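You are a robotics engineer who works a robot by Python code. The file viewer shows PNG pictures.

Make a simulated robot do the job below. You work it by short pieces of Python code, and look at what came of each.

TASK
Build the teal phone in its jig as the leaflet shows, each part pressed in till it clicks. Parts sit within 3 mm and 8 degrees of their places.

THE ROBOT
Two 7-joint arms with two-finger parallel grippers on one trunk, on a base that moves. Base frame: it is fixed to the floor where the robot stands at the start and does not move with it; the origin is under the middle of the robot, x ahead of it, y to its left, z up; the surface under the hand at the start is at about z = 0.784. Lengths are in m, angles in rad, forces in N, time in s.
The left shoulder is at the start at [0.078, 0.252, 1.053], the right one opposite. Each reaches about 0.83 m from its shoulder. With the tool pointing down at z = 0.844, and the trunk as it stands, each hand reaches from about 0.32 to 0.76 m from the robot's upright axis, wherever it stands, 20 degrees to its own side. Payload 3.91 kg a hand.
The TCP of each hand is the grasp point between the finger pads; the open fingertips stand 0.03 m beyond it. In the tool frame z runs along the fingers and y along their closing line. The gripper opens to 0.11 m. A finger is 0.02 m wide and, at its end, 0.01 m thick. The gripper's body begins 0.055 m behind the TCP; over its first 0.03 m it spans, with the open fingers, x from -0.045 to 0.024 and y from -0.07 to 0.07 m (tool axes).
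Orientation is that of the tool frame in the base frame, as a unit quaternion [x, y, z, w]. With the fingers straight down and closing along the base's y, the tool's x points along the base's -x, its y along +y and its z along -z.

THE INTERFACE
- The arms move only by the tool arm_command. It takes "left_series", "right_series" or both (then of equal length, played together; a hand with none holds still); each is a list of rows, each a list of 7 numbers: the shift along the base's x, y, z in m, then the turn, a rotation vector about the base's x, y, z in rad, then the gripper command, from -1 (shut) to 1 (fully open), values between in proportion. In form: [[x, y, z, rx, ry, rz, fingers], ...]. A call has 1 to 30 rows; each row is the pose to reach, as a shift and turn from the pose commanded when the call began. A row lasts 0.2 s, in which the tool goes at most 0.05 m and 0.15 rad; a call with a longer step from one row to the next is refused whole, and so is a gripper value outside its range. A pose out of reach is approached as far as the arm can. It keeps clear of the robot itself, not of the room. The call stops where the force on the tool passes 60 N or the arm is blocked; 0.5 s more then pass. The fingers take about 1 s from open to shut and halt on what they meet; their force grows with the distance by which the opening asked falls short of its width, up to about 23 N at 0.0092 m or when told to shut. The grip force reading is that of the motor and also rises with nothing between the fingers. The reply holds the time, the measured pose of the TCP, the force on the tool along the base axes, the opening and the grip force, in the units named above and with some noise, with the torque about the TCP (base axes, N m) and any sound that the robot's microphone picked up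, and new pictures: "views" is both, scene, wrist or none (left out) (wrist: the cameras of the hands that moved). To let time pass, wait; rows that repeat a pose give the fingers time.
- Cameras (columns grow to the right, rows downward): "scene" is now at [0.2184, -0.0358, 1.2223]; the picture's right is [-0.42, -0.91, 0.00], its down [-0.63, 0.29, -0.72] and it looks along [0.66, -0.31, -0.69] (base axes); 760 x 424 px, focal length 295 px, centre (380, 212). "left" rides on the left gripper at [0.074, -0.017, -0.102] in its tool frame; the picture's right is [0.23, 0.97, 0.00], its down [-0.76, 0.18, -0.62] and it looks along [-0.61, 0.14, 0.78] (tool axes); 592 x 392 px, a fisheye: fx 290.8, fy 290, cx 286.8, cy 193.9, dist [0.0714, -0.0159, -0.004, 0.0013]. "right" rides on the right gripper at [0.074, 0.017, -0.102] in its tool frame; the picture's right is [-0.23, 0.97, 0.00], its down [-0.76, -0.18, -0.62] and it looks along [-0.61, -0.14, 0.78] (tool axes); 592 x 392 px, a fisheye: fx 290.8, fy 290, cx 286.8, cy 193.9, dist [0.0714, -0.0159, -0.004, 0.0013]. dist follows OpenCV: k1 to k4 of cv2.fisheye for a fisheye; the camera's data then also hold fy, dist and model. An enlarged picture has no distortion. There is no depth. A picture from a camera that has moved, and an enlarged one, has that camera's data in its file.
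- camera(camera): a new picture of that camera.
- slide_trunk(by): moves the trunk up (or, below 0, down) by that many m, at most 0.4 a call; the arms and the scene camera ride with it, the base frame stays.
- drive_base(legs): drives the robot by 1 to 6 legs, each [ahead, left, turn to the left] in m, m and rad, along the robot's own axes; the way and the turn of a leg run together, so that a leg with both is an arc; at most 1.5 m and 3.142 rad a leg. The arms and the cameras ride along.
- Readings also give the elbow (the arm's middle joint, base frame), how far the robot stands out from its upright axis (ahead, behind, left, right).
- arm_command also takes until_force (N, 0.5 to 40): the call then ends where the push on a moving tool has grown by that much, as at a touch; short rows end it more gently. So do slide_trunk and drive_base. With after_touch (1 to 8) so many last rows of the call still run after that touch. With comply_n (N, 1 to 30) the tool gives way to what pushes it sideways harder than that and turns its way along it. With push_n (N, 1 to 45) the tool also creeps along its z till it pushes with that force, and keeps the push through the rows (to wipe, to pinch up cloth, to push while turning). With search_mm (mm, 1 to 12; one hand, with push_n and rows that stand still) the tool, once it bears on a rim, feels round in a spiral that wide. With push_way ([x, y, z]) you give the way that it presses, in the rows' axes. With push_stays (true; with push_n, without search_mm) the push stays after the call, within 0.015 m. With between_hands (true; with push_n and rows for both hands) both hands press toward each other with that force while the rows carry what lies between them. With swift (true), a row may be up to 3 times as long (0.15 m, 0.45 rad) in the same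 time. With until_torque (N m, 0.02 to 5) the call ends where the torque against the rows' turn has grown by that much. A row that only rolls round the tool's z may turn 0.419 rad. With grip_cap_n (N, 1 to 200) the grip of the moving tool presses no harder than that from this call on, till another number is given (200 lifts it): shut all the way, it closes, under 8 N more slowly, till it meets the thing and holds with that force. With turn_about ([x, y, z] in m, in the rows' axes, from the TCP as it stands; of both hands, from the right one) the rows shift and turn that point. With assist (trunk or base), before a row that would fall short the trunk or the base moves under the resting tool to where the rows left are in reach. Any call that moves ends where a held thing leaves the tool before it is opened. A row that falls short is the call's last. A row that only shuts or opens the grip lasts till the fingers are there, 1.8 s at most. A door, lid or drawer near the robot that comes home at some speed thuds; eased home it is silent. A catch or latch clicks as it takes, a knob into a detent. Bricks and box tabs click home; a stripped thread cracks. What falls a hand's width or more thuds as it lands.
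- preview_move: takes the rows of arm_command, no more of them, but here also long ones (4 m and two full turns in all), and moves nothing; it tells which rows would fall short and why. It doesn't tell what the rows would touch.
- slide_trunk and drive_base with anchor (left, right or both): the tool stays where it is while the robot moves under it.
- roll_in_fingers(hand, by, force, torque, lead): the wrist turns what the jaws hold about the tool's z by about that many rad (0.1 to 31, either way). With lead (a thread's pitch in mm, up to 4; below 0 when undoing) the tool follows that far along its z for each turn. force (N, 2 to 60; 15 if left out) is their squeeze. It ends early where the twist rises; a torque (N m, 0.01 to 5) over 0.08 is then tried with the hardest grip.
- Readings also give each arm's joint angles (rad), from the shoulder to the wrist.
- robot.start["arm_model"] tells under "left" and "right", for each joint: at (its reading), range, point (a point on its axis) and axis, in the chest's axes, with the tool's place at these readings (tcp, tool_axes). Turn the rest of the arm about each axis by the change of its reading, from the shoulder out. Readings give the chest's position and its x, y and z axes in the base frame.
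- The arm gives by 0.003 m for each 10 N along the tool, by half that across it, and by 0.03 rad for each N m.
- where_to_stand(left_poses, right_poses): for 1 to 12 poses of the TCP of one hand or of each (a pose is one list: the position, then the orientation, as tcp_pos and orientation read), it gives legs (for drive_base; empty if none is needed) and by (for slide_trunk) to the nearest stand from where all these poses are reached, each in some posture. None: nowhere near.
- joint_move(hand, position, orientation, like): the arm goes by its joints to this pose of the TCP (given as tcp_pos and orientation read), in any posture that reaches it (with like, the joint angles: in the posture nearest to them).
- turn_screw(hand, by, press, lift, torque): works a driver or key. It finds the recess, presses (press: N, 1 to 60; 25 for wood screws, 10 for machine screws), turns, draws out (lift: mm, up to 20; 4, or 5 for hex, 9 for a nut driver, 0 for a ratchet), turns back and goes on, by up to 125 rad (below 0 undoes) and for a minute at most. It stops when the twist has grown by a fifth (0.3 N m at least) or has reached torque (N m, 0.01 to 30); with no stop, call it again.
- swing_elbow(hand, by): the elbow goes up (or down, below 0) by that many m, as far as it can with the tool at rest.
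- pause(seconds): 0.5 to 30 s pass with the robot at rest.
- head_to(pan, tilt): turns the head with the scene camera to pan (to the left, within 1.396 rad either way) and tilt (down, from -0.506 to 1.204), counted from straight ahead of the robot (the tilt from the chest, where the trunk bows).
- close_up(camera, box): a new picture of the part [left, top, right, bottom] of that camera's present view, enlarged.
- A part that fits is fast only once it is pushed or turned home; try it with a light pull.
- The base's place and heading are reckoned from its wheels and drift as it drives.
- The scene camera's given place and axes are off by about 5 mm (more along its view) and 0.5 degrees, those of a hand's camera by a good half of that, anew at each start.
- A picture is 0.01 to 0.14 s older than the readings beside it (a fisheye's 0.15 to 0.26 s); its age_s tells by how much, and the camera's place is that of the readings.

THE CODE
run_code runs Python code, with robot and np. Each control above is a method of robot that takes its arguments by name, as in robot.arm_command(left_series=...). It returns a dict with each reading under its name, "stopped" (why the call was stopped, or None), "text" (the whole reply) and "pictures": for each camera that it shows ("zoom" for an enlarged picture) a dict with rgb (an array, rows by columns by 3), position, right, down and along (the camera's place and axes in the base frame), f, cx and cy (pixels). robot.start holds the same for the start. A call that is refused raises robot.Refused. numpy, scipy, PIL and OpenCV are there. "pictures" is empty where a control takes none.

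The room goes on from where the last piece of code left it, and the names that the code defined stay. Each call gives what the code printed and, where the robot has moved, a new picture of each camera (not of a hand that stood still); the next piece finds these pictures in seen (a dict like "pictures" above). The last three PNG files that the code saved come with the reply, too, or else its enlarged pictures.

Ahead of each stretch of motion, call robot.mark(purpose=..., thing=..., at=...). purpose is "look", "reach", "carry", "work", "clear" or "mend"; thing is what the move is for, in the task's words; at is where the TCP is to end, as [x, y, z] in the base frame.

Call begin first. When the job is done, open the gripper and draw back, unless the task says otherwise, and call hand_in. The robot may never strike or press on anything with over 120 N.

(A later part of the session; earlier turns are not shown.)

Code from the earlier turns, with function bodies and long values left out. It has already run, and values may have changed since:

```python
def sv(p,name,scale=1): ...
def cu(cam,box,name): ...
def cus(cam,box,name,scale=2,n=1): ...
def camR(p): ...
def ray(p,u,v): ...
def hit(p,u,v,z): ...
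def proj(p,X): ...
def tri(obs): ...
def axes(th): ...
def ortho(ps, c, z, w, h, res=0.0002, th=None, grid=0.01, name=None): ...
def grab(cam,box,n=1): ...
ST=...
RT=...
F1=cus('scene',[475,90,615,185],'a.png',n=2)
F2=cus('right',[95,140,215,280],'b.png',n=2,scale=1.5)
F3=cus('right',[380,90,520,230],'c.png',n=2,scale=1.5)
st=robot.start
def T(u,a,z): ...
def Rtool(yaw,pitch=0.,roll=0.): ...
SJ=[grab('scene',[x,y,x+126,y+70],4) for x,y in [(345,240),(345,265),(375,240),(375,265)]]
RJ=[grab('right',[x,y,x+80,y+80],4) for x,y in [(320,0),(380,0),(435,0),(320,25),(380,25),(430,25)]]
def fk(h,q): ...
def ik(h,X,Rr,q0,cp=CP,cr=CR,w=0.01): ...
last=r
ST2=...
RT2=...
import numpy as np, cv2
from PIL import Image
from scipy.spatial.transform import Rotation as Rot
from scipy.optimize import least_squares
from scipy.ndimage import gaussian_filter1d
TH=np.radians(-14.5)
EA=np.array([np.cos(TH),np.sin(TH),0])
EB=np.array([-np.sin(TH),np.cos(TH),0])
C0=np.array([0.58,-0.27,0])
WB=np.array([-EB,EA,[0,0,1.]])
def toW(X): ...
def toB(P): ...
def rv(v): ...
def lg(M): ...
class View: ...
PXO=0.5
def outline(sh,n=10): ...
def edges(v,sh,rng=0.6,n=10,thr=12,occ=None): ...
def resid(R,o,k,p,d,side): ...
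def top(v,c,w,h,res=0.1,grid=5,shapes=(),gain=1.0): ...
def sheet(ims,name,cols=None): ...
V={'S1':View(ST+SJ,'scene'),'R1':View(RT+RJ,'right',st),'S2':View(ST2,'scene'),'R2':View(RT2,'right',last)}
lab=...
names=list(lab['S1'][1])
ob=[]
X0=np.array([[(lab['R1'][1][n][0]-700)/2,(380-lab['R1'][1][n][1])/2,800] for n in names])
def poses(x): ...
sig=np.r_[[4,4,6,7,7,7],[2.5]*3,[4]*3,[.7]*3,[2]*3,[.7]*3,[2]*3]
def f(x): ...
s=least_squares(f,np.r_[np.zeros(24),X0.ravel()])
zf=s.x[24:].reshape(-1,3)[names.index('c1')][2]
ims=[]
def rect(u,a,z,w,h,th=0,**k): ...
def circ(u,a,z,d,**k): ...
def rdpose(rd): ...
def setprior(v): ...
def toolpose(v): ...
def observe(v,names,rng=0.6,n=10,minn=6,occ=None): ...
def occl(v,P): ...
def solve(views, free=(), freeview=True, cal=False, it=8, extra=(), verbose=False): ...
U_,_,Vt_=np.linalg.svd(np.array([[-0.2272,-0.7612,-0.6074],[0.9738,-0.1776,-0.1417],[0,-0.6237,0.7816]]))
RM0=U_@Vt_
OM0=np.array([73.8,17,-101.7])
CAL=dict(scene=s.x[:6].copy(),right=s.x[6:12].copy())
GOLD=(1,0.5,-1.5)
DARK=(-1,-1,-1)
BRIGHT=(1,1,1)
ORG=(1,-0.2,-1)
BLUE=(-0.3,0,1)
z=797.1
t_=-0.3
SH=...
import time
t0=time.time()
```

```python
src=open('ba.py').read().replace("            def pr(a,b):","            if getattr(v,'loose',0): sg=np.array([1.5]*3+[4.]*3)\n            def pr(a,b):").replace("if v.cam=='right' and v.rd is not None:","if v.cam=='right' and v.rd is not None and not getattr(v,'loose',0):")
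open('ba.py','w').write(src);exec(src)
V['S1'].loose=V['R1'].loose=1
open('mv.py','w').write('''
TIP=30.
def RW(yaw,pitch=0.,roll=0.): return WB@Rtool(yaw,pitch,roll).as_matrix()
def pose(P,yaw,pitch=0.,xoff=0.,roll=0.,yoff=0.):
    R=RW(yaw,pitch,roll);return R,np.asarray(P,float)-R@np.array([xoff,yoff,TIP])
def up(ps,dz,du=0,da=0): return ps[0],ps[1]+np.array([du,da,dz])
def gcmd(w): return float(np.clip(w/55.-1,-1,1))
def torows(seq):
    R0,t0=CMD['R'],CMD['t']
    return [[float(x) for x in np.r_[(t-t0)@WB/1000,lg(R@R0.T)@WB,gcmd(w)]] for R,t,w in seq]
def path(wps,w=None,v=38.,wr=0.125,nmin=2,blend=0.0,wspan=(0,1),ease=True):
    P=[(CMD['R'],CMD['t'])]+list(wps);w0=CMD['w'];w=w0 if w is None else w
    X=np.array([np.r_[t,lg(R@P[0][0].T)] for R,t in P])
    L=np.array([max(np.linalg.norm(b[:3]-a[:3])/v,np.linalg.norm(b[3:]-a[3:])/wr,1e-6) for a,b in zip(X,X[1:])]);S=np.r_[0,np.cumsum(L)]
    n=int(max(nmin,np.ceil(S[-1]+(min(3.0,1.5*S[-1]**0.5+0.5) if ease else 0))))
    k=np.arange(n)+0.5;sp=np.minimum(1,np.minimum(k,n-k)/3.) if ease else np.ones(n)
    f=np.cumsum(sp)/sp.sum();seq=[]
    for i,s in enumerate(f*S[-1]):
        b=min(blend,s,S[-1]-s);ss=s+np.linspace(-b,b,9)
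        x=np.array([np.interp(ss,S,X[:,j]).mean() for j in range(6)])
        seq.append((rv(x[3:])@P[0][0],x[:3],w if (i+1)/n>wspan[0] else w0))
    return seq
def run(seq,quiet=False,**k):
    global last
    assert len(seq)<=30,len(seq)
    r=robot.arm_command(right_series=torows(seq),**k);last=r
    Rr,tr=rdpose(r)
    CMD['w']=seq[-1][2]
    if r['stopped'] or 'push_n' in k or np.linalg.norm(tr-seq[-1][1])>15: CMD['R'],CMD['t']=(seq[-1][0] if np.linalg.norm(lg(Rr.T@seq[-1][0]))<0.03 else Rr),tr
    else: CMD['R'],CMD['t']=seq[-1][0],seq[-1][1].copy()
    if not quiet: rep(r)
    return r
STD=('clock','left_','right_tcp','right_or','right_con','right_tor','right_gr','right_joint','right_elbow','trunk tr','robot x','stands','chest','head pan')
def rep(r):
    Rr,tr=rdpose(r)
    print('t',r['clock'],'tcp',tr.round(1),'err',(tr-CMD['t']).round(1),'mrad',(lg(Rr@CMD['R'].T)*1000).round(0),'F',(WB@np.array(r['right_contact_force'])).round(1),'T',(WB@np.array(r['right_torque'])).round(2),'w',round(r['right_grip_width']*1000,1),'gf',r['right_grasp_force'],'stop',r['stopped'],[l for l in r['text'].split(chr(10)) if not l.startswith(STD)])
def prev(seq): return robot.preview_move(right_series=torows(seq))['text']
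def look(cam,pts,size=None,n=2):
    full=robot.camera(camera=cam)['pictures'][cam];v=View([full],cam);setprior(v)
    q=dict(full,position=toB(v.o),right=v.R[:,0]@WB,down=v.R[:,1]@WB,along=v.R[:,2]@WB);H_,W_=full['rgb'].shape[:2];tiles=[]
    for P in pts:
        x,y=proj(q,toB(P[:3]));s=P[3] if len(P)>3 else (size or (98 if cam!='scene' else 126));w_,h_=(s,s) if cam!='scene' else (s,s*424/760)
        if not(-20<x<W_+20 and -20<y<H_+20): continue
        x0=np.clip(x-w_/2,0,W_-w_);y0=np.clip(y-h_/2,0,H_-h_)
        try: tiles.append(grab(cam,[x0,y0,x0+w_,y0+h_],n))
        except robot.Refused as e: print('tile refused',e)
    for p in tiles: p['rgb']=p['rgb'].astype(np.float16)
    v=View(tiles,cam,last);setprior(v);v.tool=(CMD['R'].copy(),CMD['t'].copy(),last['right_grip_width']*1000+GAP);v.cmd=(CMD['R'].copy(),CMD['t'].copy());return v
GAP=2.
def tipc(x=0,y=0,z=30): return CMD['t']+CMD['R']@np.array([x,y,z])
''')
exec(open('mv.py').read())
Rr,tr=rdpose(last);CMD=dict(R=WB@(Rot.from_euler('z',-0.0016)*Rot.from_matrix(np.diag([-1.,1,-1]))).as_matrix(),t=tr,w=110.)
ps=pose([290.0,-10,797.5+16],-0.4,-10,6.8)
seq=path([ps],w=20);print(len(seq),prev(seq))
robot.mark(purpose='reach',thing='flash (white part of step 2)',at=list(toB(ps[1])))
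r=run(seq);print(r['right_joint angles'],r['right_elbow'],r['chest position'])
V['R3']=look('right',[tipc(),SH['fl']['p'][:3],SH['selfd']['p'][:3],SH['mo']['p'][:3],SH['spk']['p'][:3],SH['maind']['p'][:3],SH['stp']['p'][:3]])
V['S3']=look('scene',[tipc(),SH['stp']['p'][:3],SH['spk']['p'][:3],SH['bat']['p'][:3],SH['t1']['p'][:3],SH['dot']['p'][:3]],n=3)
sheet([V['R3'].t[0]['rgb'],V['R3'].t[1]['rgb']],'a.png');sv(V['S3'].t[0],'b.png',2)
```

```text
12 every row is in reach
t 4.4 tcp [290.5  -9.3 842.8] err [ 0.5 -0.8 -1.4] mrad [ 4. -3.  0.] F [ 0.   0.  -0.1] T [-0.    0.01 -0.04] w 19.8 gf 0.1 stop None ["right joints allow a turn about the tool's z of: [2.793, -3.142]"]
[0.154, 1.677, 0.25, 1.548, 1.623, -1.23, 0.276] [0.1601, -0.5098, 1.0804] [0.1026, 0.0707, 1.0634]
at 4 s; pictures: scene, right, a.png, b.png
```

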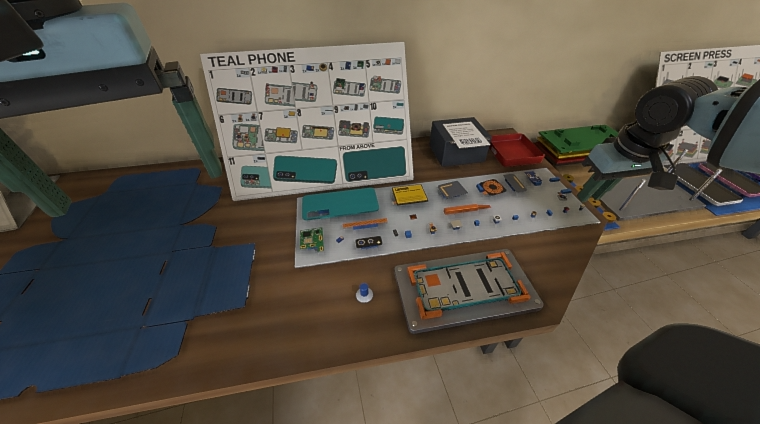

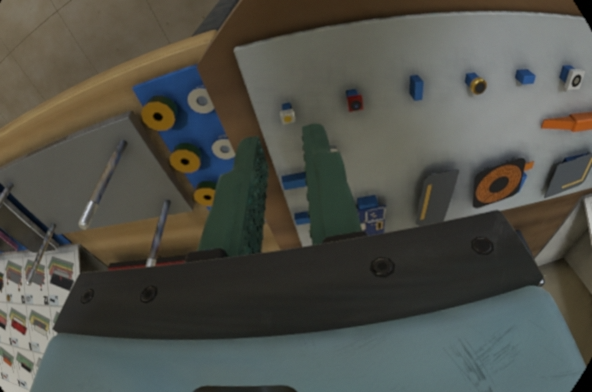

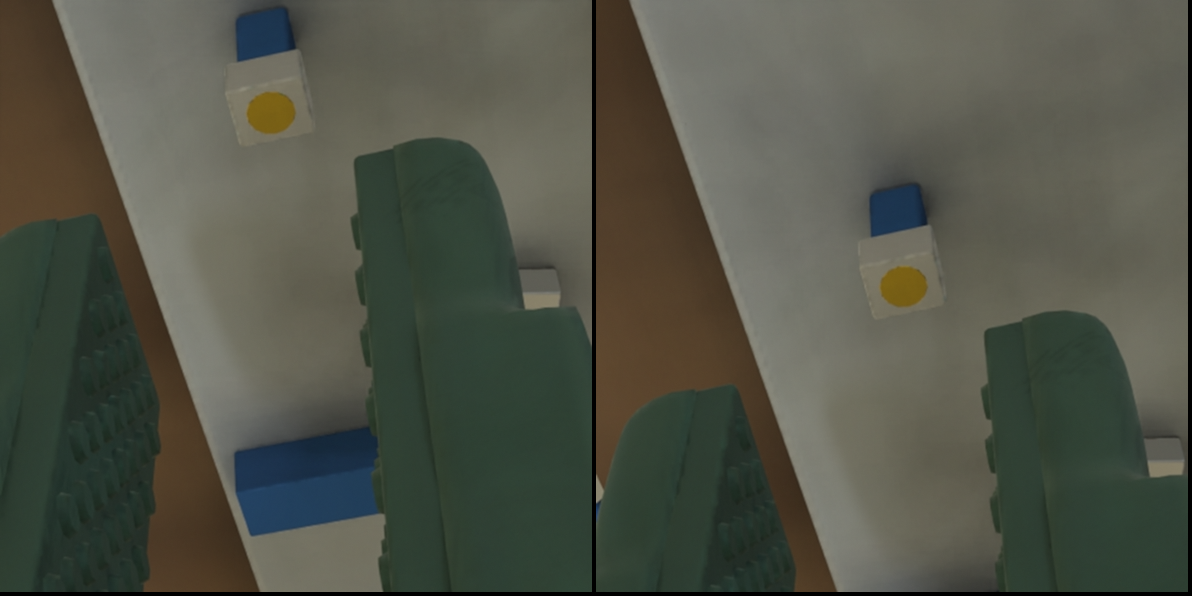

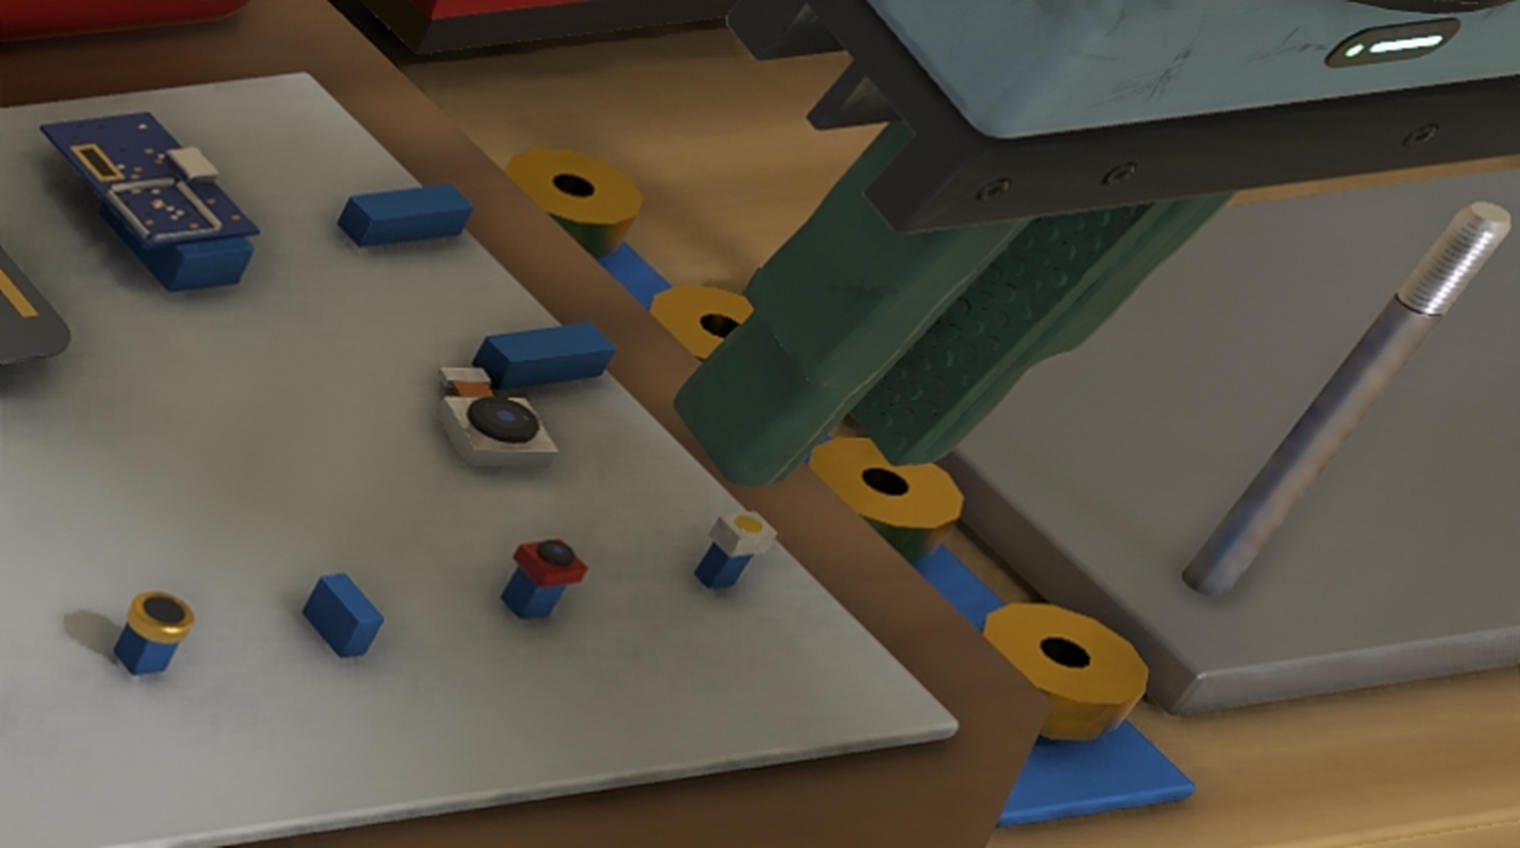

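```python
def seek(v,sh,Rg=5.,res=0.15,dth=(0,)):
    best=None
    for a in dth:
        s2=dict(sh,p=sh['p']+np.array([0,0,0,0,0,a]))
        P,N,_=outline(s2,10);c=sh['p'][:3];ext=np.abs(P-c).max()+Rg+1;n=int(ext/res)
        g=np.arange(-n,n+1)*res;uu,vv=np.meshgrid(g+c[0],g+c[1]);im,ok=v.sample(np.dstack([uu,vv,np.full_like(uu,c[2])]))
        I=cv2.GaussianBlur((im@(np.array(sh['g'])/np.linalg.norm(sh['g']))).astype(np.float32),(0,0),1.5);gy,gx=np.gradient(I)
        ok=cv2.erode(ok.astype(np.uint8),np.ones((9,9)));gx*=ok;gy*=ok
        m=int(Rg/res);S=np.zeros((2*m+1,2*m+1))
        for p,nn in zip(P,N):
            i=int(round((p[1]-c[1])/res))+n;j=int(round((p[0]-c[0])/res))+n
            S+=np.clip(-(gx[i-m:i+m+1,j-m:j+m+1]*nn[0]+gy[i-m:i+m+1,j-m:j+m+1]*nn[1]),-8,8)
        i,j=np.unravel_index(S.argmax(),S.shape)
        if best is None or S.max()/len(P)>best[1]: best=(np.array([(j-m)*res,(i-m)*res,0,0,0,a]),S.max()/len(P))
    return best
def find(v,names,Rg=5.,rng=0.5,minsc=2.0,dth=(0,),pr=False):
    for n in names:
        sh=SH[n]
        if ((sh['p'][:3]-v.o)@v.R)[2]<20 or not v.sample(outline(sh,3)[0][None])[1].any(): continue
        d,sc_=seek(v,sh,Rg,dth=dth)
        if pr: print(n,d[[0,1,5]].round(2),round(sc_,1))
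        if sc_>minsc:
            e=edges(v,dict(sh,p=sh['p']+d),rng,sh.get('n',10),occ=occl)
            if len(e[0])>=6: v.obs[n]=e
find(V['R3'],list(SH),pr=True);find(V['S3'],list(SH),1.)
solve(list(V.values()),list(SH),cal=True)
for v in V.values(): observe(v,list(SH),0.4)
stt=solve(list(V.values()),list(SH),cal=True)
for n in ['cu','t1','Pmain','fl','selfd','mo','jk']: print(n,SH[n]['p'].round(2),SH[n]['sd'].round(2))
print([(m,s_[0],round(s_[1],2)) for (i,m),s_ in stt.items() if i==4]);print(CAL)
class TV:  # view re-expressed so that 'top' draws the tool plane x=const : (y,-z,x)
    def __init__(s,v,Rt,t):
        M=np.array([[0,-1,0],[0,0,-1],[1,0,0.]]);s.t=v.t;s.R=M@Rt.T@v.R;s.o=M@Rt.T@(v.o-t)
    dirs=View.dirs;hit=View.hit;sample=View.sample
vF=View([F2,F3],'right');vF.R,vF.o=V['R1'].R,V['R1'].o
vS=View([F1],'scene');vS.R,vS.o=V['S1'].R,V['S1'].o
a=TV(vF,*toolpose(V['R1']));b=TV(V['R3'],*toolpose(V['R3']));c=TV(vS,*toolpose(V['R1']));d=TV(V['S3'],*toolpose(V['R3']))
sheet([top(x,(y,-25,10),18,18,0.05,2,gain=1.8) for x,y in [(a,-60),(a,60),(b,-15),(b,15),(c,-60),(c,60),(d,-15),(d,15)]],'a.png',4)
```

```text
fl [-1.5  -1.95  0.  ] 8.0
mo [-2.1  -1.05  0.  ] 8.0
spk [-2.4  -0.75  0.  ] 8.0
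bat [-3.75  1.65  0.  ] 0.8
selfd [-1.65 -1.65  0.  ] 8.0
maind [ 4.65 -0.6   0.  ] 0.3
stp [-1.65  0.3   0.  ] 6.8
cu [ -84.48 -126.9   795.74   22.27   22.26   -0.79] [0.97 0.97 1.   0.06 0.06 0.17]
t1 [ -37.17 -143.65  795.73   10.11   48.5    -0.71] [0.94 0.94 1.   0.05 0.1  0.14]
Pmain [ -95.1  -168.22  795.77   13.19   13.21   -0.82] [0.96 0.98 1.   0.05 0.05 0.25]
fl [288.73 -11.39 796.57   4.3    0.     0.  ] [ 1.05  1.01  1.01  0.03  2.   10.  ]
selfd [251.39 -10.89 796.77   1.63   0.     0.  ] [ 1.03  0.98  1.    0.03  2.   10.  ]
mo [176.73  -9.93 795.15   6.83   0.     0.  ] [ 1.    0.94  1.    0.03  2.   10.  ]
jk [-227.65    6.85  787.06    3.17    6.16   36.73] [1.15 1.14 1.   0.05 0.05 0.81]
[('fl', 40, np.float64(0.05)), ('mo', 40, np.float64(0.01)), ('spk', 38, np.float64(0.07)), ('selfd', 40, np.float64(0.02)), ('stp', 22, np.float64(0.02))]
{'scene': array([-6.6929, -4.6209, -2.9322, -7.0765, -1.5135,  9.4093]), 'right': array([-0.4019, -0.9081,  2.3901,  1.1641, -3.3783,  1.5008]), 'Rm': array([[-0.2307, -0.7609, -0.6065],
       [ 0.973 , -0.1795, -0.145 ],
       [ 0.0015, -0.6235,  0.7818]]), 'om': array([ 73.1239,  16.357 , -99.526 ])}
at 4 s; pictures: a.png
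```

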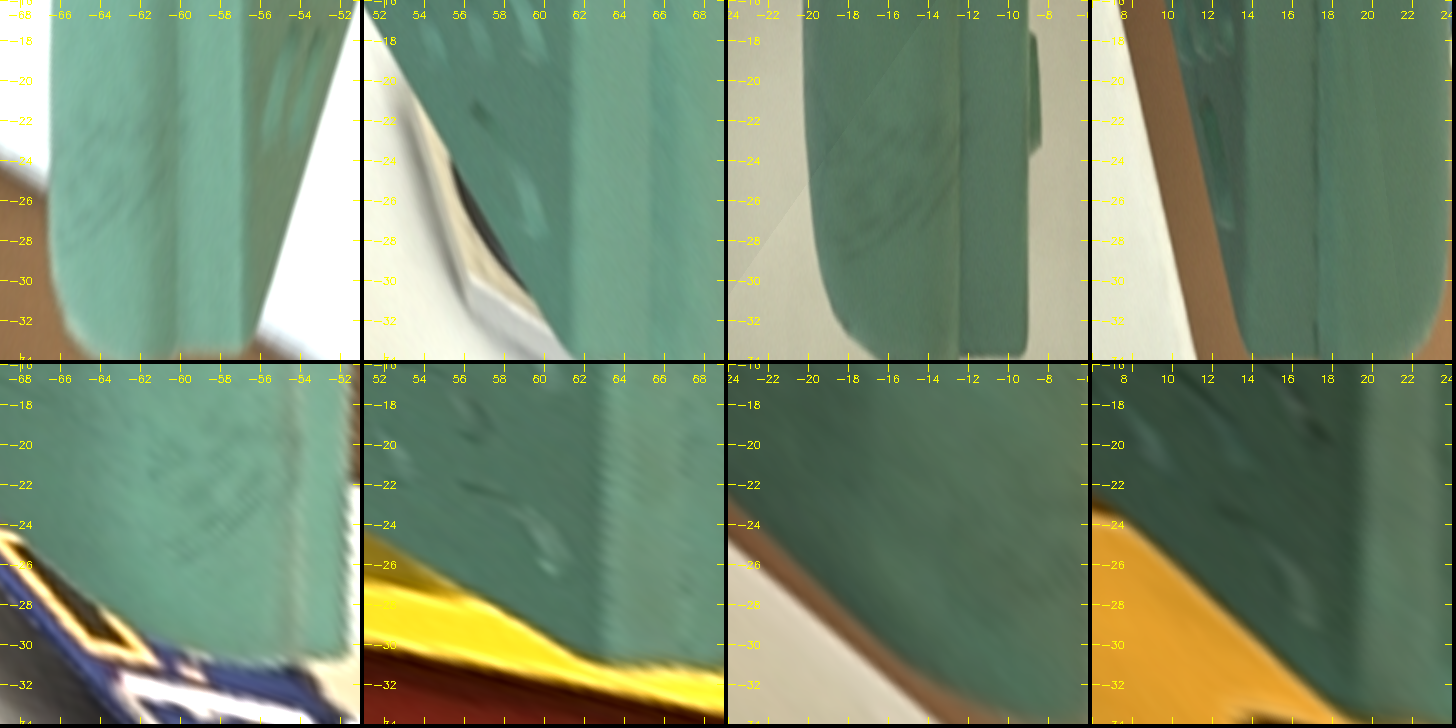

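```python
FO=[]  # view, x sign, y sign, width, dir
for tv,key,w,pts_ in [(a,'R1',110.1,[(-56.7,-33.5),(61.4,-34.1)]),(b,'R3',19.8,[(-8.95,-33.8),(13.7,-33.9)]),(c,'S1',110.1,[(-51.6,-30.7),(62.8,-31.0)]),(d,'S3',19.8,[(19.3,-33.7)])]:
    for y,z in pts_: FO.append([key,1,-np.sign(y),w,tv.dirs([y,z,10]),0.12 if key[0]=='R' else 0.25])
def pd(p,x,y): return np.array([(x-p['cx'])/p['f'],(y-p['cy'])/p['f'],1])
FO+=[['R1',-1,-1,110.1,pd(F2,719/1.5,283/1.5),0.4],['R1',-1,1,110.1,pd(F3,79/1.5,410/1.5),0.4],['S1',-1,-1,110.1,pd(F1,843/2,499/2),0.4]]
SH['fing']=dict(k='x',p=np.array([10,0.8,30,0,0,0.]),p0=np.array([10,0.8,30,0,0,0.]),ps=[0.4,1,0.4,0.15,0.15,1])
def fex(add,VP,views):
    ix={id(v):i for i,v in enumerate(views)}
    for key,sx,sy,w,dd,sg in FO:
        i=ix[id(V[key])];j=ix[id(V['R'+key[1:]])]
        def fn(da,db,dm,df):
            if i==j: db=da
            Rh,oh=VP(j,db);Rt=Rh@(CAL['Rm']@rv(dm[3:]/1000)).T;t=oh-Rt@(CAL['om']+dm[:3]);f_=SH['fing']['p']+df
            X=t+Rt@np.array([sx*f_[0],sy*((w+(f_[3] if w>100 else f_[4]))/2+f_[1]),f_[2]]);R_,o_=VP(i,da);c_=(X-o_)@R_;L=np.linalg.norm(c_)
            return (c_-dd/np.linalg.norm(dd)*L)/sg
        add(fn,[('v',i),('v',j) if i!=j else None,('c','m'),('s','fing')])
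def geo(): return [n for n in SH if SH[n]['k']!='x']
def fullba(): return solve(list(V.values()),list(SH),cal=True,extra=[fex])
for n in geo(): SH[n]['ps']=[50,50,50,2,2,10]
fullba()
for v in V.values(): observe(v,geo(),0.4)
stt=fullba()
for n in ['fing','cu','t1','Pmain','fl','selfd','mo','jk']: print(n,SH[n]['p'].round(2),SH[n]['sd'].round(2))
print([(m,s_[0],round(float(s_[1]),2)) for (i,m),s_ in stt.items() if i==4]);print(CAL)
for k,v in V.items():
    print(k,(np.r_[(v.o-v.o0)@v.R0,lg(v.R0.T@v.R)*1000]-CAL[v.cam]).round(1))
vF.R,vF.o=V['R1'].R,V['R1'].o;vS.R,vS.o=V['S1'].R,V['S1'].o
a=TV(vF,*toolpose(V['R1']));b=TV(V['R3'],*toolpose(V['R3']));c=TV(vS,*toolpose(V['R1']));d=TV(V['S3'],*toolpose(V['R3']))
f_=SH['fing']['p']
sheet([top(x,(y,-27,f_[0]),18,18,0.05,2,gain=1.5,shapes=[np.array([[np.sign(y)*(w/2+f_[1]),-f_[2],f_[0]]])]) for x,y,w in [(a,-58,110.1),(a,58,110.1),(b,-15,19.8),(b,15,19.8),(c,-58,110.1),(c,58,110.1),(d,-15,19.8),(d,15,19.8)]],'a.png',4)
```

```text
fing [ 9.78  1.09 30.    0.15 -0.14  0.  ] [0.13 0.11 0.39 0.14 0.14 1.  ]
cu [ -86.15 -124.28  793.65   22.26   22.26   -0.67] [0.53 0.56 0.6  0.06 0.06 0.16]
t1 [ -38.81 -140.92  793.64   10.11   48.5    -0.59] [0.48 0.51 0.6  0.05 0.09 0.12]
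Pmain [ -96.68 -165.61  793.67   13.19   13.21   -0.7 ] [0.56 0.58 0.6  0.05 0.05 0.24]
fl [286.89  -7.9  794.41   4.3    0.     0.  ] [ 0.4   0.44  0.6   0.03  2.   10.  ]
selfd [249.51  -7.51 794.64   1.63   0.     0.  ] [ 0.37  0.41  0.59  0.03  2.   10.  ]
mo [174.79  -6.74 793.07   6.84   0.     0.  ] [ 0.34  0.4   0.59  0.03  2.   10.  ]
jk [-229.58    9.17  784.99    3.17    6.16   36.87] [0.75 0.74 0.61 0.05 0.05 0.8 ]
[('fl', 40, 0.05), ('mo', 40, 0.01), ('spk', 40, 0.06), ('selfd', 40, 0.02), ('stp', 20, 0.02)]
{'scene': array([-8.1748, -4.3202,  0.0644, -6.6764, -3.1016,  7.9553]), 'right': array([ 1.5613, -0.2783,  5.8087,  0.8784, -2.3323, -0.185 ]), 'Rm': array([[-0.2286, -0.7611, -0.607 ],
       [ 0.9735, -0.1775, -0.1441],
       [ 0.0019, -0.6239,  0.7815]]), 'om': array([ 70.0559,  17.73  , -97.2172])}
S1 [-0.4  0.1 -0.3  0.1  0.6  0.6]
R1 [ 2.3  0.9 -0.3  0.9 -3.4  4.4]
S2 [-0.1  0.   0.  -0.   0.  -0. ]
R2 [-0.8 -0.8  0.2 -2.7 -1.2  2.6]
R3 [ 0.4  0.2  0.4  3.7  1.8 -3.8]
S3 [ 0.1 -0.  -0.   0.  -0.   0. ]
at 4 s; pictures: a.png
```

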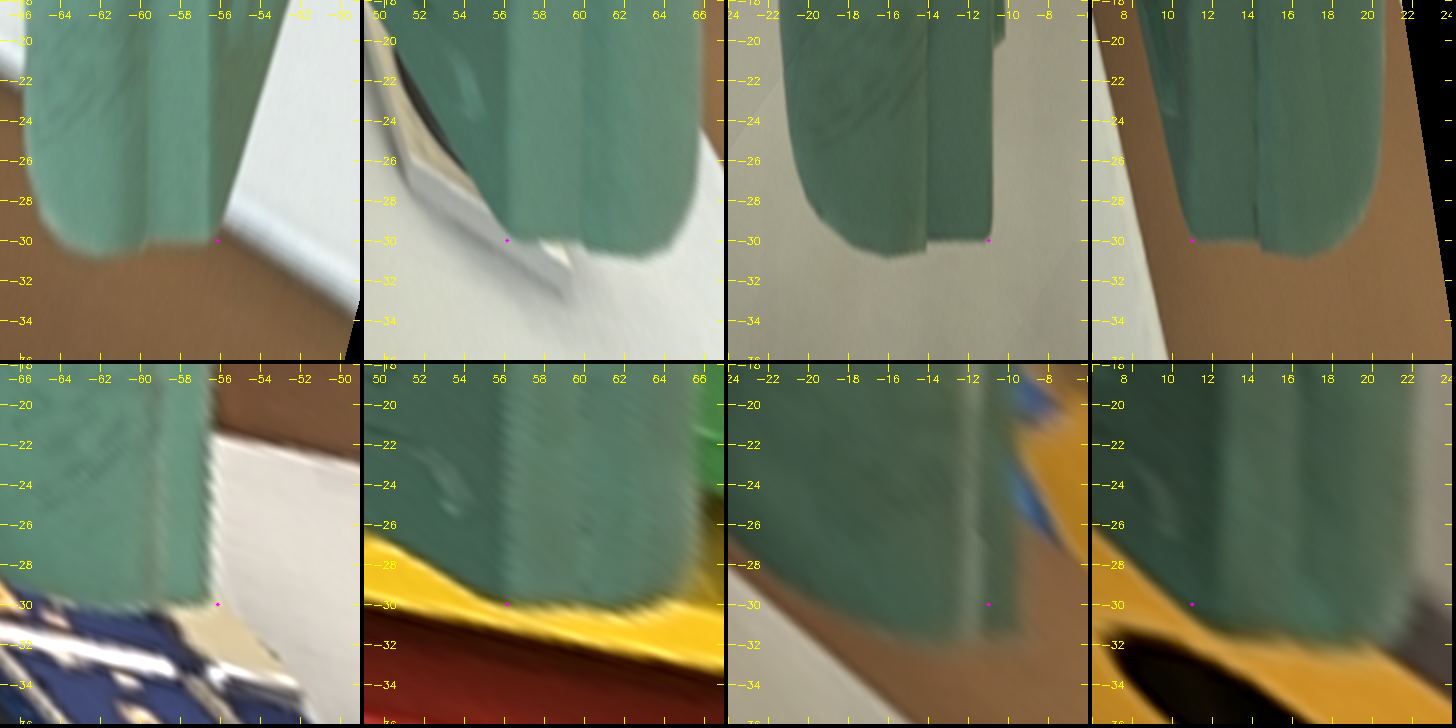

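```python
v2=look('right',[[132,92,793],[245,105,793],[300,-55,782],[150,-55,782],[50,-40,782],[40,95,793],[290,90,790]])
V['R3'].t+=v2.t
sheet([top(V['R3'],(150,40,792),330,210,0.25,20)],'a.png')
sheet([top(V['R1'],(150,40,792),330,210,0.25,20)],'b.png')
sheet([top(V['S2'],(-150,40,792),330,210,0.25,20)],'c.png')
```

```text
at 4 s; pictures: a.png, b.png, c.png
```

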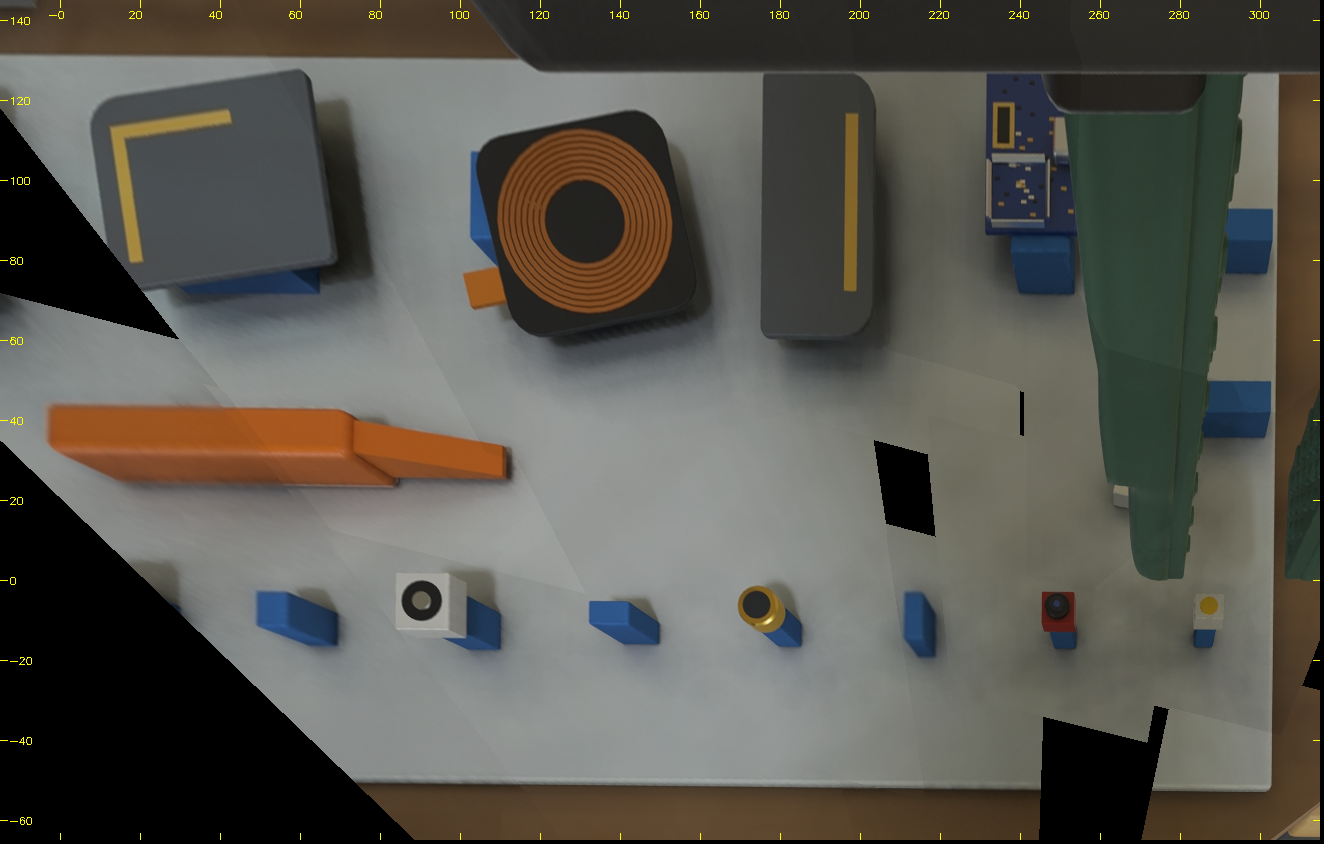

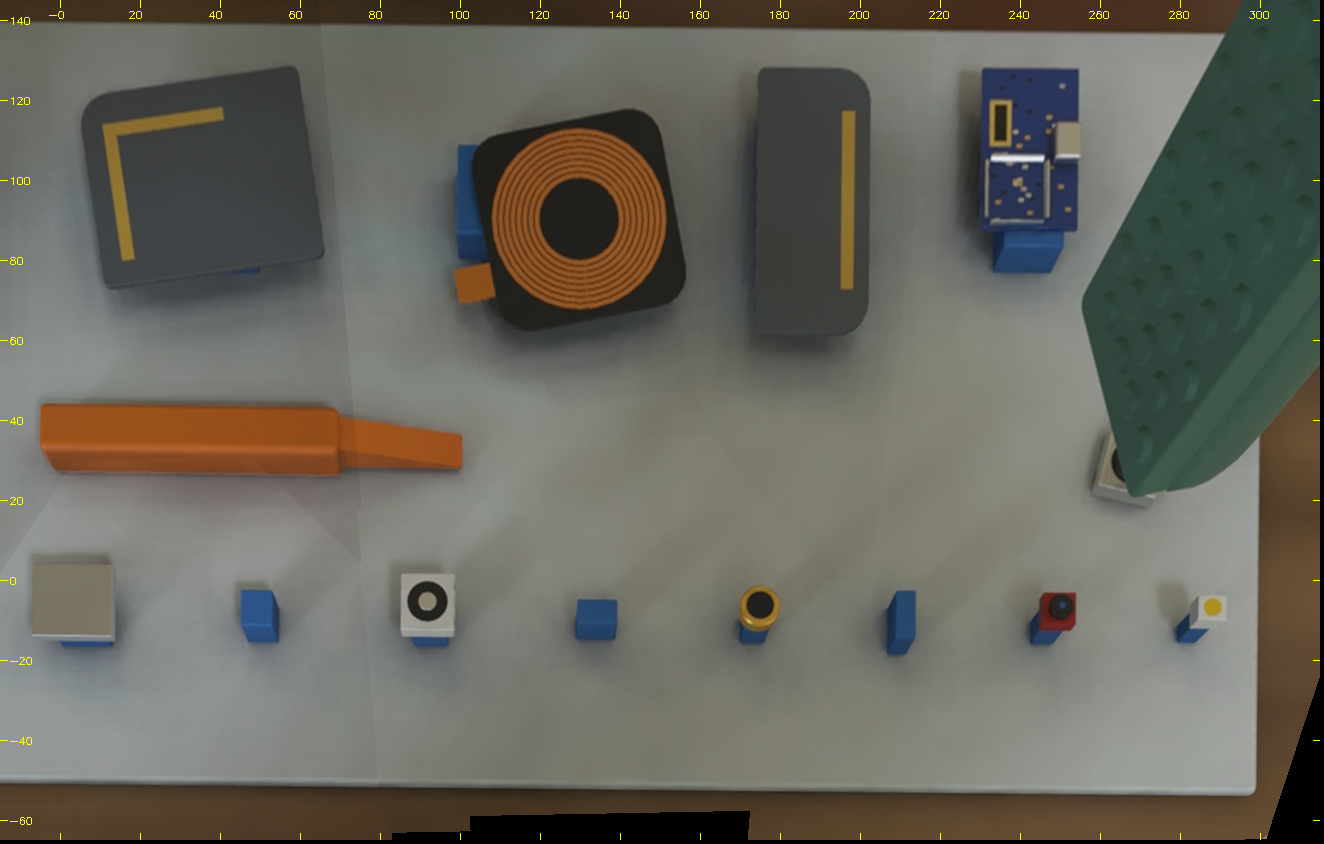

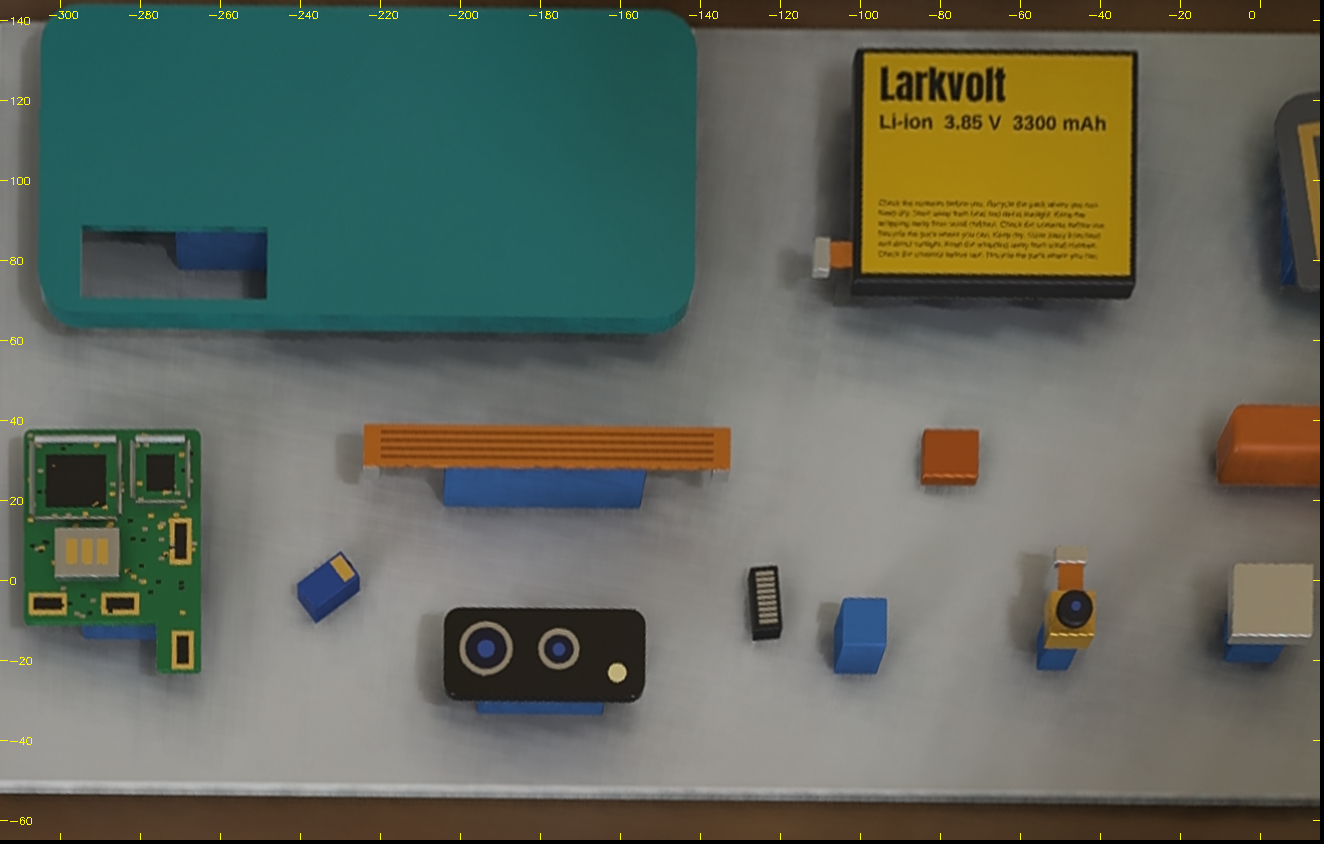

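```python
src=open('geo.py').read()
src=src.replace("P,N,side=outline(sh,n);st=0.04;","""P,N,side=outline(sh,n)
    if 'hb' in sh:
        face=((v.o-P)*N).sum(1)>0
        if sh['hb'] is None: P,N,side=P[~face],N[~face],side[~face]
        else: P[face,2]-=sh['hb'];side=side+4*face
        if not len(P): return np.zeros((0,3)),side
    st=0.04;""")
src=src.replace("""def resid(R,o,k,p,d,side):
    w=d@R.T;q=(o+w*((p[2]-o[2])/w[:,2:3]))[:,:2]-p[:2]""","""def resid(R,o,k,p,d,side,hb=0):
    w=d@R.T;q=(o+w*((p[2]-(side[:,None]//4)*(hb or 0)-o[2])/w[:,2:3]))[:,:2]-p[:2]""")
open('geo.py','w').write(src);_V=View;exec(src)
src=open('ba.py').read().replace("sh['p']+b,d,side)/sg","sh['p']+b,d*FS[v.cam],side,sh.get('hb'))/sg").replace("stat={}","stat={};COST[0]=0").replace("                H[np.ix_","                COST[0]+=(r**2).sum() if c is None else (r**2/(1+(r/c)**2)).sum()\n                H[np.ix_").replace("[.7]*3+[2.]*3","[.8]*3+[3.]*3")
open('ba.py','w').write(src);exec(src);COST=[0];FS=dict(scene=np.ones(3),right=np.ones(3))
del SH['coil']
for v in V.values(): v.obs.pop('coil',None)
new=dict(L1=rect(14.7,97.2,791,3.2,34,8.2,g=GOLD,s='RLB',rng={'R':(-16,12)}),L2=rect(26,114.8,791,30,3.2,8.2,g=GOLD,s='RTB',rng={'B':(-10,14)}),
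 subc=rect(235.3,114.3,792,5.3,11.2,-0.6,g=(1,1,-1),hb=None),g1=circ(-193.6,-17.2,792.5,13,g=BRIGHT),g2=circ(-175.4,-17.4,792.5,10,g=BRIGHT),
 fb1=rect(49.5,-6.7,790,7.6,7.6,-0.6,g=(-1,-0.5,0.2),hb=None),fb2=rect(134.6,-8,790,9.6,6.2,-0.6,g=(-1,-0.5,0.2),hb=None),fb3=rect(211.6,-7.6,790,4.6,11,-0.6,g=(-1,-0.5,0.2),hb=None),
 chip=rect(-296,24.8,792,15,13,-0.6,g=(0,-1,0),hb=None),flex=rect(-178.2,33.7,792,91.6,10,-0.6,g=ORG))
SH.update(new)
for n in new: SH[n]['ps']=[50,50,50,2,2,10]
for v in V.values(): find(v,list(new),2.5)
solve(list(V.values()),list(new),freeview=False)
for v in V.values(): observe(v,geo(),0.4)
solve(list(V.values()),list(new),freeview=False,verbose=True)
stt=fullba()
import copy
FO0=copy.deepcopy(FO)
def setf(es,er):
    FS['scene'][:2]=1/(1+es);FS['right'][:2]=1/(1+er)
    for o,o0 in zip(FO,FO0): o[4]=o0[4]*FS['scene' if o[0][0]=='S' else 'right']
for es,er in [(0.005,0),(-0.005,0),(0,0.005),(0,-0.005),(0,0)]:
    setf(es,er);fullba();print(es,er,round(COST[0],1),SH['t1']['p'].round(2),CAL['om'].round(1))
for k,v in V.items(): print(k,(np.r_[(v.o-v.o0)@v.R0,lg(v.R0.T@v.R)*1000]-CAL[v.cam]).round(1))
print(CAL,SH['fing']['p'])
```

```text
L1 [ 14.16  97.98 790.74   3.24  34.     8.38] sd [0.15 0.99 0.02] [(0, 30, 0.02), (1, 30, 0.03), (2, 30, 0.03), (3, 30, 0.03), (4, 30, 0.05), (5, 30, 0.02)]
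L2 [ 25.57 115.75 790.78  30.     3.29   8.41] sd [0.99 0.15 0.03] [(0, 30, 0.03), (1, 30, 0.05), (2, 30, 0.03), (3, 30, 0.03), (4, 30, 0.09), (5, 30, 0.03)]
subc [235.48 115.47 790.97   5.3   11.2   -1.12] sd [1.01 1.01 0.13] [(0, 10, 0.09), (1, 20, 0.03), (2, 20, 0.04), (5, 20, 0.03)]
g1 [-193.66  -17.6   792.81   13.3     0.      0.  ] sd [0.03 0.04 0.05] [(0, 40, 0.03), (1, 40, 0.05), (2, 40, 0.04), (3, 40, 0.04), (5, 40, 0.02)]
g2 [-175.49  -17.77  792.8    10.3     0.      0.  ] sd [0.03 0.05 0.05] [(0, 40, 0.03), (1, 40, 0.04), (2, 40, 0.03), (3, 20, 0.04), (5, 40, 0.03)]
fb1 [ 48.48  -4.69 789.23   8.04   7.6   -0.76] sd [0.03 1.   0.04] [(0, 20, 0.04), (1, 20, 0.03), (2, 20, 0.03), (3, 30, 0.04), (4, 20, 0.06), (5, 20, 0.04)]
fb2 [134.37  -6.46 789.32   9.99   6.2   -0.46] sd [0.04 1.   0.09] [(0, 20, 0.04), (1, 20, 0.01), (2, 20, 0.03), (3, 20, 0.05), (4, 20, 0.01), (5, 20, 0.03)]
fb3 [212.17  -6.75 789.57   4.64  11.    -0.49] sd [0.03 1.   0.1 ] [(0, 20, 0.02), (1, 20, 0.01), (2, 20, 0.03), (3, 20, 0.01), (4, 20, 0.08), (5, 20, 0.03)]
chip [-296.47   26.32  790.62   15.     13.     -0.06] sd [1.   1.   0.09] [(0, 20, 0.04), (1, 20, 0.07), (2, 20, 0.06), (3, 20, 0.18)]
flex [-178.48   32.19  793.2    91.43   10.56   -0.57] sd [0.03 0.09 0.09] [(0, 40, 0.03), (1, 14, 0.04), (2, 40, 0.02), (5, 40, 0.04)]
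0.005 0 262.7 [ -38.63 -141.04  793.49   10.11   48.51   -0.57] [ 69.8  17.6 -97.1]
-0.005 0 273.8 [ -38.82 -140.62  793.83   10.1    48.46   -0.6 ] [ 70.3  17.8 -97.2]
0 0.005 281.2 [ -38.66 -139.96  793.85   10.09   48.48   -0.72] [ 70.9  18.1 -97.5]
0 -0.005 265.5 [ -38.79 -141.7   793.47   10.12   48.5    -0.46] [ 69.2  17.4 -96.7]
0 0 259.9 [ -38.73 -140.84  793.66   10.11   48.49   -0.59] [ 70.1  17.7 -97.1]
S1 [-0.4  0.2 -0.2  0.1  0.6  0.6]
R1 [ 2.3  0.7 -0.3  0.7 -3.3  4.1]
S2 [-0.1  0.   0.  -0.   0.  -0. ]
R2 [-0.8 -1.   0.2 -2.8 -1.2  2.3]
R3 [ 0.4  0.3  0.5  4.6  2.2 -4.1]
S3 [ 0.1 -0.  -0.   0.  -0.   0.1]
{'scene': array([-7.9133, -4.2827,  0.2253, -6.4726, -3.361 ,  8.1376]), 'right': array([ 1.5647, -0.3016,  5.8544,  0.4177, -2.3661,  0.1792]), 'Rm': array([[-0.2286, -0.7609, -0.6073],
       [ 0.9735, -0.1775, -0.1441],
       [ 0.0018, -0.6241,  0.7813]]), 'om': array([ 70.0584,  17.7186, -97.1252])} [ 9.7769  1.0676 30.002   0.1363 -0.1333  0.    ]
at 4 s; pictures: none, as the robot has not moved
```

```python
FO=FO0[-3:]
for tv,key,w,pts_ in [(a,'R1',110.1,[(-56.25,-30.05),(56.1,-30.0)]),(b,'R3',19.8,[(-10.8,-30.0),(10.9,-30.0)]),(c,'S1',110.1,[(-56.5,-30.1),(56.0,-30.0)]),(d,'S3',19.8,[(12.6,-31.6),(-9.6,-31.7)])]:
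    for y,z in pts_: FO.append([key,1,-np.sign(y),w,tv.dirs([y,z,f_[0]]),0.1 if key[0]=='R' else 0.2])
fullba()
for v in V.values(): observe(v,geo(),0.4)
fullba();print(COST)
for k,v in V.items(): print(k,(np.r_[(v.o-v.o0)@v.R0,lg(v.R0.T@v.R)*1000]-CAL[v.cam]).round(1))
print(CAL)
for n in ['fing','cu','t1','Pmain','fl','selfd','mo','jk']: print(n,SH[n]['p'].round(2),SH[n]['sd'].round(2))
def tp(v):
    Rt,t=toolpose(v);Rr,tr=rdpose(v.rd);print('vis-read',(t-tr).round(2),(lg(Rt@Rr.T)*1000).round(1),'vis-cmd',(t-CMD['t']).round(2),(lg(Rt@CMD['R'].T)*1000).round(1))
tp(V['R2']);tp(V['R3'])
vF.R,vF.o=V['R1'].R,V['R1'].o;vS.R,vS.o=V['S1'].R,V['S1'].o
a=TV(vF,*toolpose(V['R1']));b=TV(V['R3'],*toolpose(V['R3']));c=TV(vS,*toolpose(V['R1']));d=TV(V['S3'],*toolpose(V['R3']))
f_=SH['fing']['p']
sheet([top(x,(y,-27,f_[0]),18,18,0.05,2,gain=1.5,shapes=[np.array([[np.sign(y)*(w/2+f_[1]),-f_[2],f_[0]]])]) for x,y,w in [(c,-58,110.1),(c,58,110.1),(d,-15,19.8),(d,15,19.8)]],'a.png',4)
```

```text
[np.float64(284.9111011471412)]
S1 [-0.4  0.2 -0.2  0.2  0.7  0.7]
R1 [ 2.3  0.7 -0.3  0.6 -3.4  4. ]
S2 [-0.1  0.   0.  -0.   0.  -0. ]
R2 [-0.8 -1.   0.2 -2.9 -1.3  2.2]
R3 [ 0.4  0.3  0.5  4.6  2.2 -4.1]
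S3 [ 0.1 -0.  -0.   0.  -0.   0. ]
{'scene': array([-8.0045, -4.3816,  0.0299, -6.438 , -3.2934,  8.175 ]), 'right': array([ 1.5726, -0.193 ,  5.6734,  0.4861, -2.3837,  0.3283]), 'Rm': array([[-0.2288, -0.7609, -0.6072],
       [ 0.9735, -0.1778, -0.144 ],
       [ 0.0016, -0.624 ,  0.7814]]), 'om': array([ 70.0829,  17.7251, -97.34  ])}
fing [ 9.81  1.08 30.01  0.11 -0.1   0.  ] [0.13 0.09 0.39 0.14 0.14 1.  ]
cu [ -86.1  -124.22  793.84   22.26   22.26   -0.67] [0.53 0.55 0.58 0.06 0.06 0.16]
t1 [ -38.78 -140.87  793.83   10.11   48.5    -0.59] [0.48 0.51 0.58 0.05 0.09 0.12]
Pmain [ -96.64 -165.54  793.84   13.19   13.21   -0.7 ] [0.56 0.58 0.58 0.05 0.05 0.24]
fl [286.91  -7.85 794.51   4.3    0.     0.  ] [ 0.4   0.43  0.57  0.03  2.   10.  ]
selfd [249.52  -7.47 794.76   1.63   0.     0.  ] [ 0.37  0.4   0.57  0.03  2.   10.  ]
mo [174.78  -6.71 793.24   6.84   0.     0.  ] [ 0.34  0.39  0.57  0.03  2.   10.  ]
jk [-229.5     9.23  785.23    3.17    6.16   36.85] [0.74 0.72 0.59 0.05 0.05 0.8 ]
vis-read [ 0.48 -0.2  -0.15] [ 5.4  1.1 -3.6] vis-cmd [-247.6   -77.93  181.63] [-172.2  -21.   253.8]
vis-read [-0.35  0.09  0.35] [-4.7  0.6  3.2] vis-cmd [ 0.12 -0.66 -1.08] [-1.1 -2.4  3.3]
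at 4 s; pictures: a.png
```

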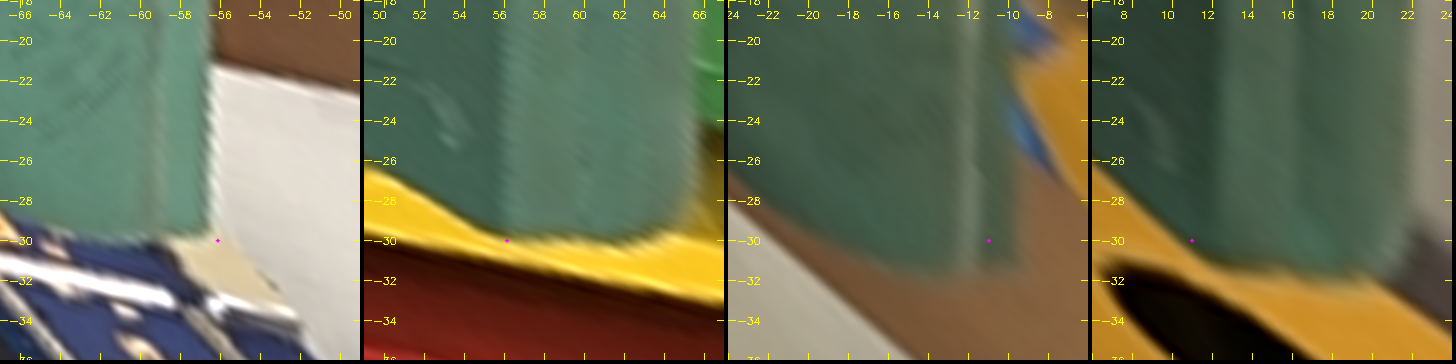

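```python
print([p['age_s'] for p in V['R3'].t],[p['age_s'] for p in V['S3'].t]);print([p['position'] for p in V['R3'].t][::3])
last=robot.pause(seconds=0.5);rep(last)
V['R4']=look('right',[tipc(),SH['selfd']['p'][:3],SH['mo']['p'][:3],SH['spk']['p'][:3],SH['stp']['p'][:3],SH['L1']['p'][:3],SH['fb1']['p'][:3]])
V['S4']=look('scene',[tipc(),SH['stp']['p'][:3],SH['spk']['p'][:3],SH['bat']['p'][:3],SH['t1']['p'][:3],SH['dot']['p'][:3]],n=3)
for k in ('R4','S4'):
    find(V[k],geo(),3.);solve([V[k]]);observe(V[k],geo(),0.4);stt=solve([V[k]]);print([(m,s_[0],round(float(s_[1]),2)) for (i,m),s_ in stt.items()])
tp(V['R3']);tp(V['R4'])
for k,v in V.items(): print(k,(np.r_[(v.o-v.o0)@v.R0,lg(v.R0.T@v.R)*1000]-CAL[v.cam]).round(1))
d2=TV(V['S4'],*toolpose(V['R4']));b2=TV(V['R4'],*toolpose(V['R4']))
sheet([top(x,(y,-27,f_[0]),18,18,0.05,2,gain=1.5,shapes=[np.array([[np.sign(y)*(w/2+f_[1]),-f_[2],f_[0]]])]) for x,y,w in [(b2,-15,19.8),(b2,15,19.8),(d2,-15,19.8),(d2,15,19.8)]],'a.png',4)
```

```text
[0.239, 0.239, 0.239, 0.239, 0.239, 0.239, 0.239, 0.239, 0.239, 0.239, 0.239, 0.239, 0.239] [0.023, 0.023, 0.023, 0.023, 0.023, 0.023]
[array([ 0.4149, -0.5091,  0.9308]), array([ 0.4149, -0.5091,  0.9308]), array([ 0.4149, -0.5091,  0.9308]), array([ 0.4149, -0.5091,  0.9308]), array([ 0.4149, -0.5091,  0.9308])]
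t 4.9 tcp [290.2  -9.2 842.9] err [ 0.1 -0.7 -1.3] mrad [ 4. -3.  0.] F [ 0.4  0.4 -0.4] T [-0.01 -0.01 -0.03] w 19.8 gf 0.1 stop None ['right_mean force: [0.35, 0.24, -0.32]']
[('fl', 40, 0.05), ('mo', 40, 0.01), ('spk', 40, 0.06), ('selfd', 40, 0.02), ('stp', 20, 0.03), ('L2', 30, 0.07), ('fb1', 20, 0.05), ('fb2', 20, 0.03), ('fb3', 20, 0.1), ('L1', 19, 0.06)]
[('cu', 40, 0.02), ('t1', 40, 0.02), ('t2', 40, 0.02), ('Pself', 40, 0.01), ('Pear', 40, 0.02), ('Pmain', 40, 0.02), ('Pgold', 40, 0.02), ('Pflash', 40, 0.03), ('Pmot', 40, 0.03), ('Pjack', 40, 0.03), ('fl', 40, 0.05), ('mo', 40, 0.04), ('spk', 40, 0.04), ('bat', 40, 0.03), ('dot', 40, 0.03), ('selfd', 38, 0.09), ('goldd', 40, 0.03), ('maind', 40, 0.05), ('stp', 40, 0.03), ('jk', 40, 0.01), ('L1', 30, 0.03), ('L2', 30, 0.03), ('subc', 20, 0.06), ('g1', 40, 0.04), ('g2', 40, 0.03), ('fb1', 20, 0.04), ('fb2', 20, 0.02), ('fb3', 20, 0.05), ('flex', 40, 0.03)]
vis-read [-0.35  0.09  0.35] [-4.7  0.6  3.2] vis-cmd [ 0.12 -0.66 -1.08] [-1.1 -2.4  3.3]
vis-read [ 1.47  0.29 -1.4 ] [ 1.2 -0.2 -4.7] vis-cmd [ 1.61 -0.44 -2.72] [ 4.7 -3.2 -4.5]
S1 [-0.4  0.2 -0.2  0.2  0.7  0.7]
R1 [ 2.3  0.7 -0.3  0.6 -3.4  4. ]
S2 [-0.1  0.   0.  -0.   0.  -0. ]
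R2 [-0.8 -1.   0.2 -2.9 -1.3  2.2]
R3 [ 0.4  0.3  0.5  4.6  2.2 -4.1]
S3 [ 0.1 -0.  -0.   0.  -0.   0. ]
R4 [-0.9 -1.2  2.  -0.8 -2.8  1.8]
S4 [ 0.1 -0.  -0.1  0.  -0.   0. ]
at 5 s; pictures: scene, a.png
```

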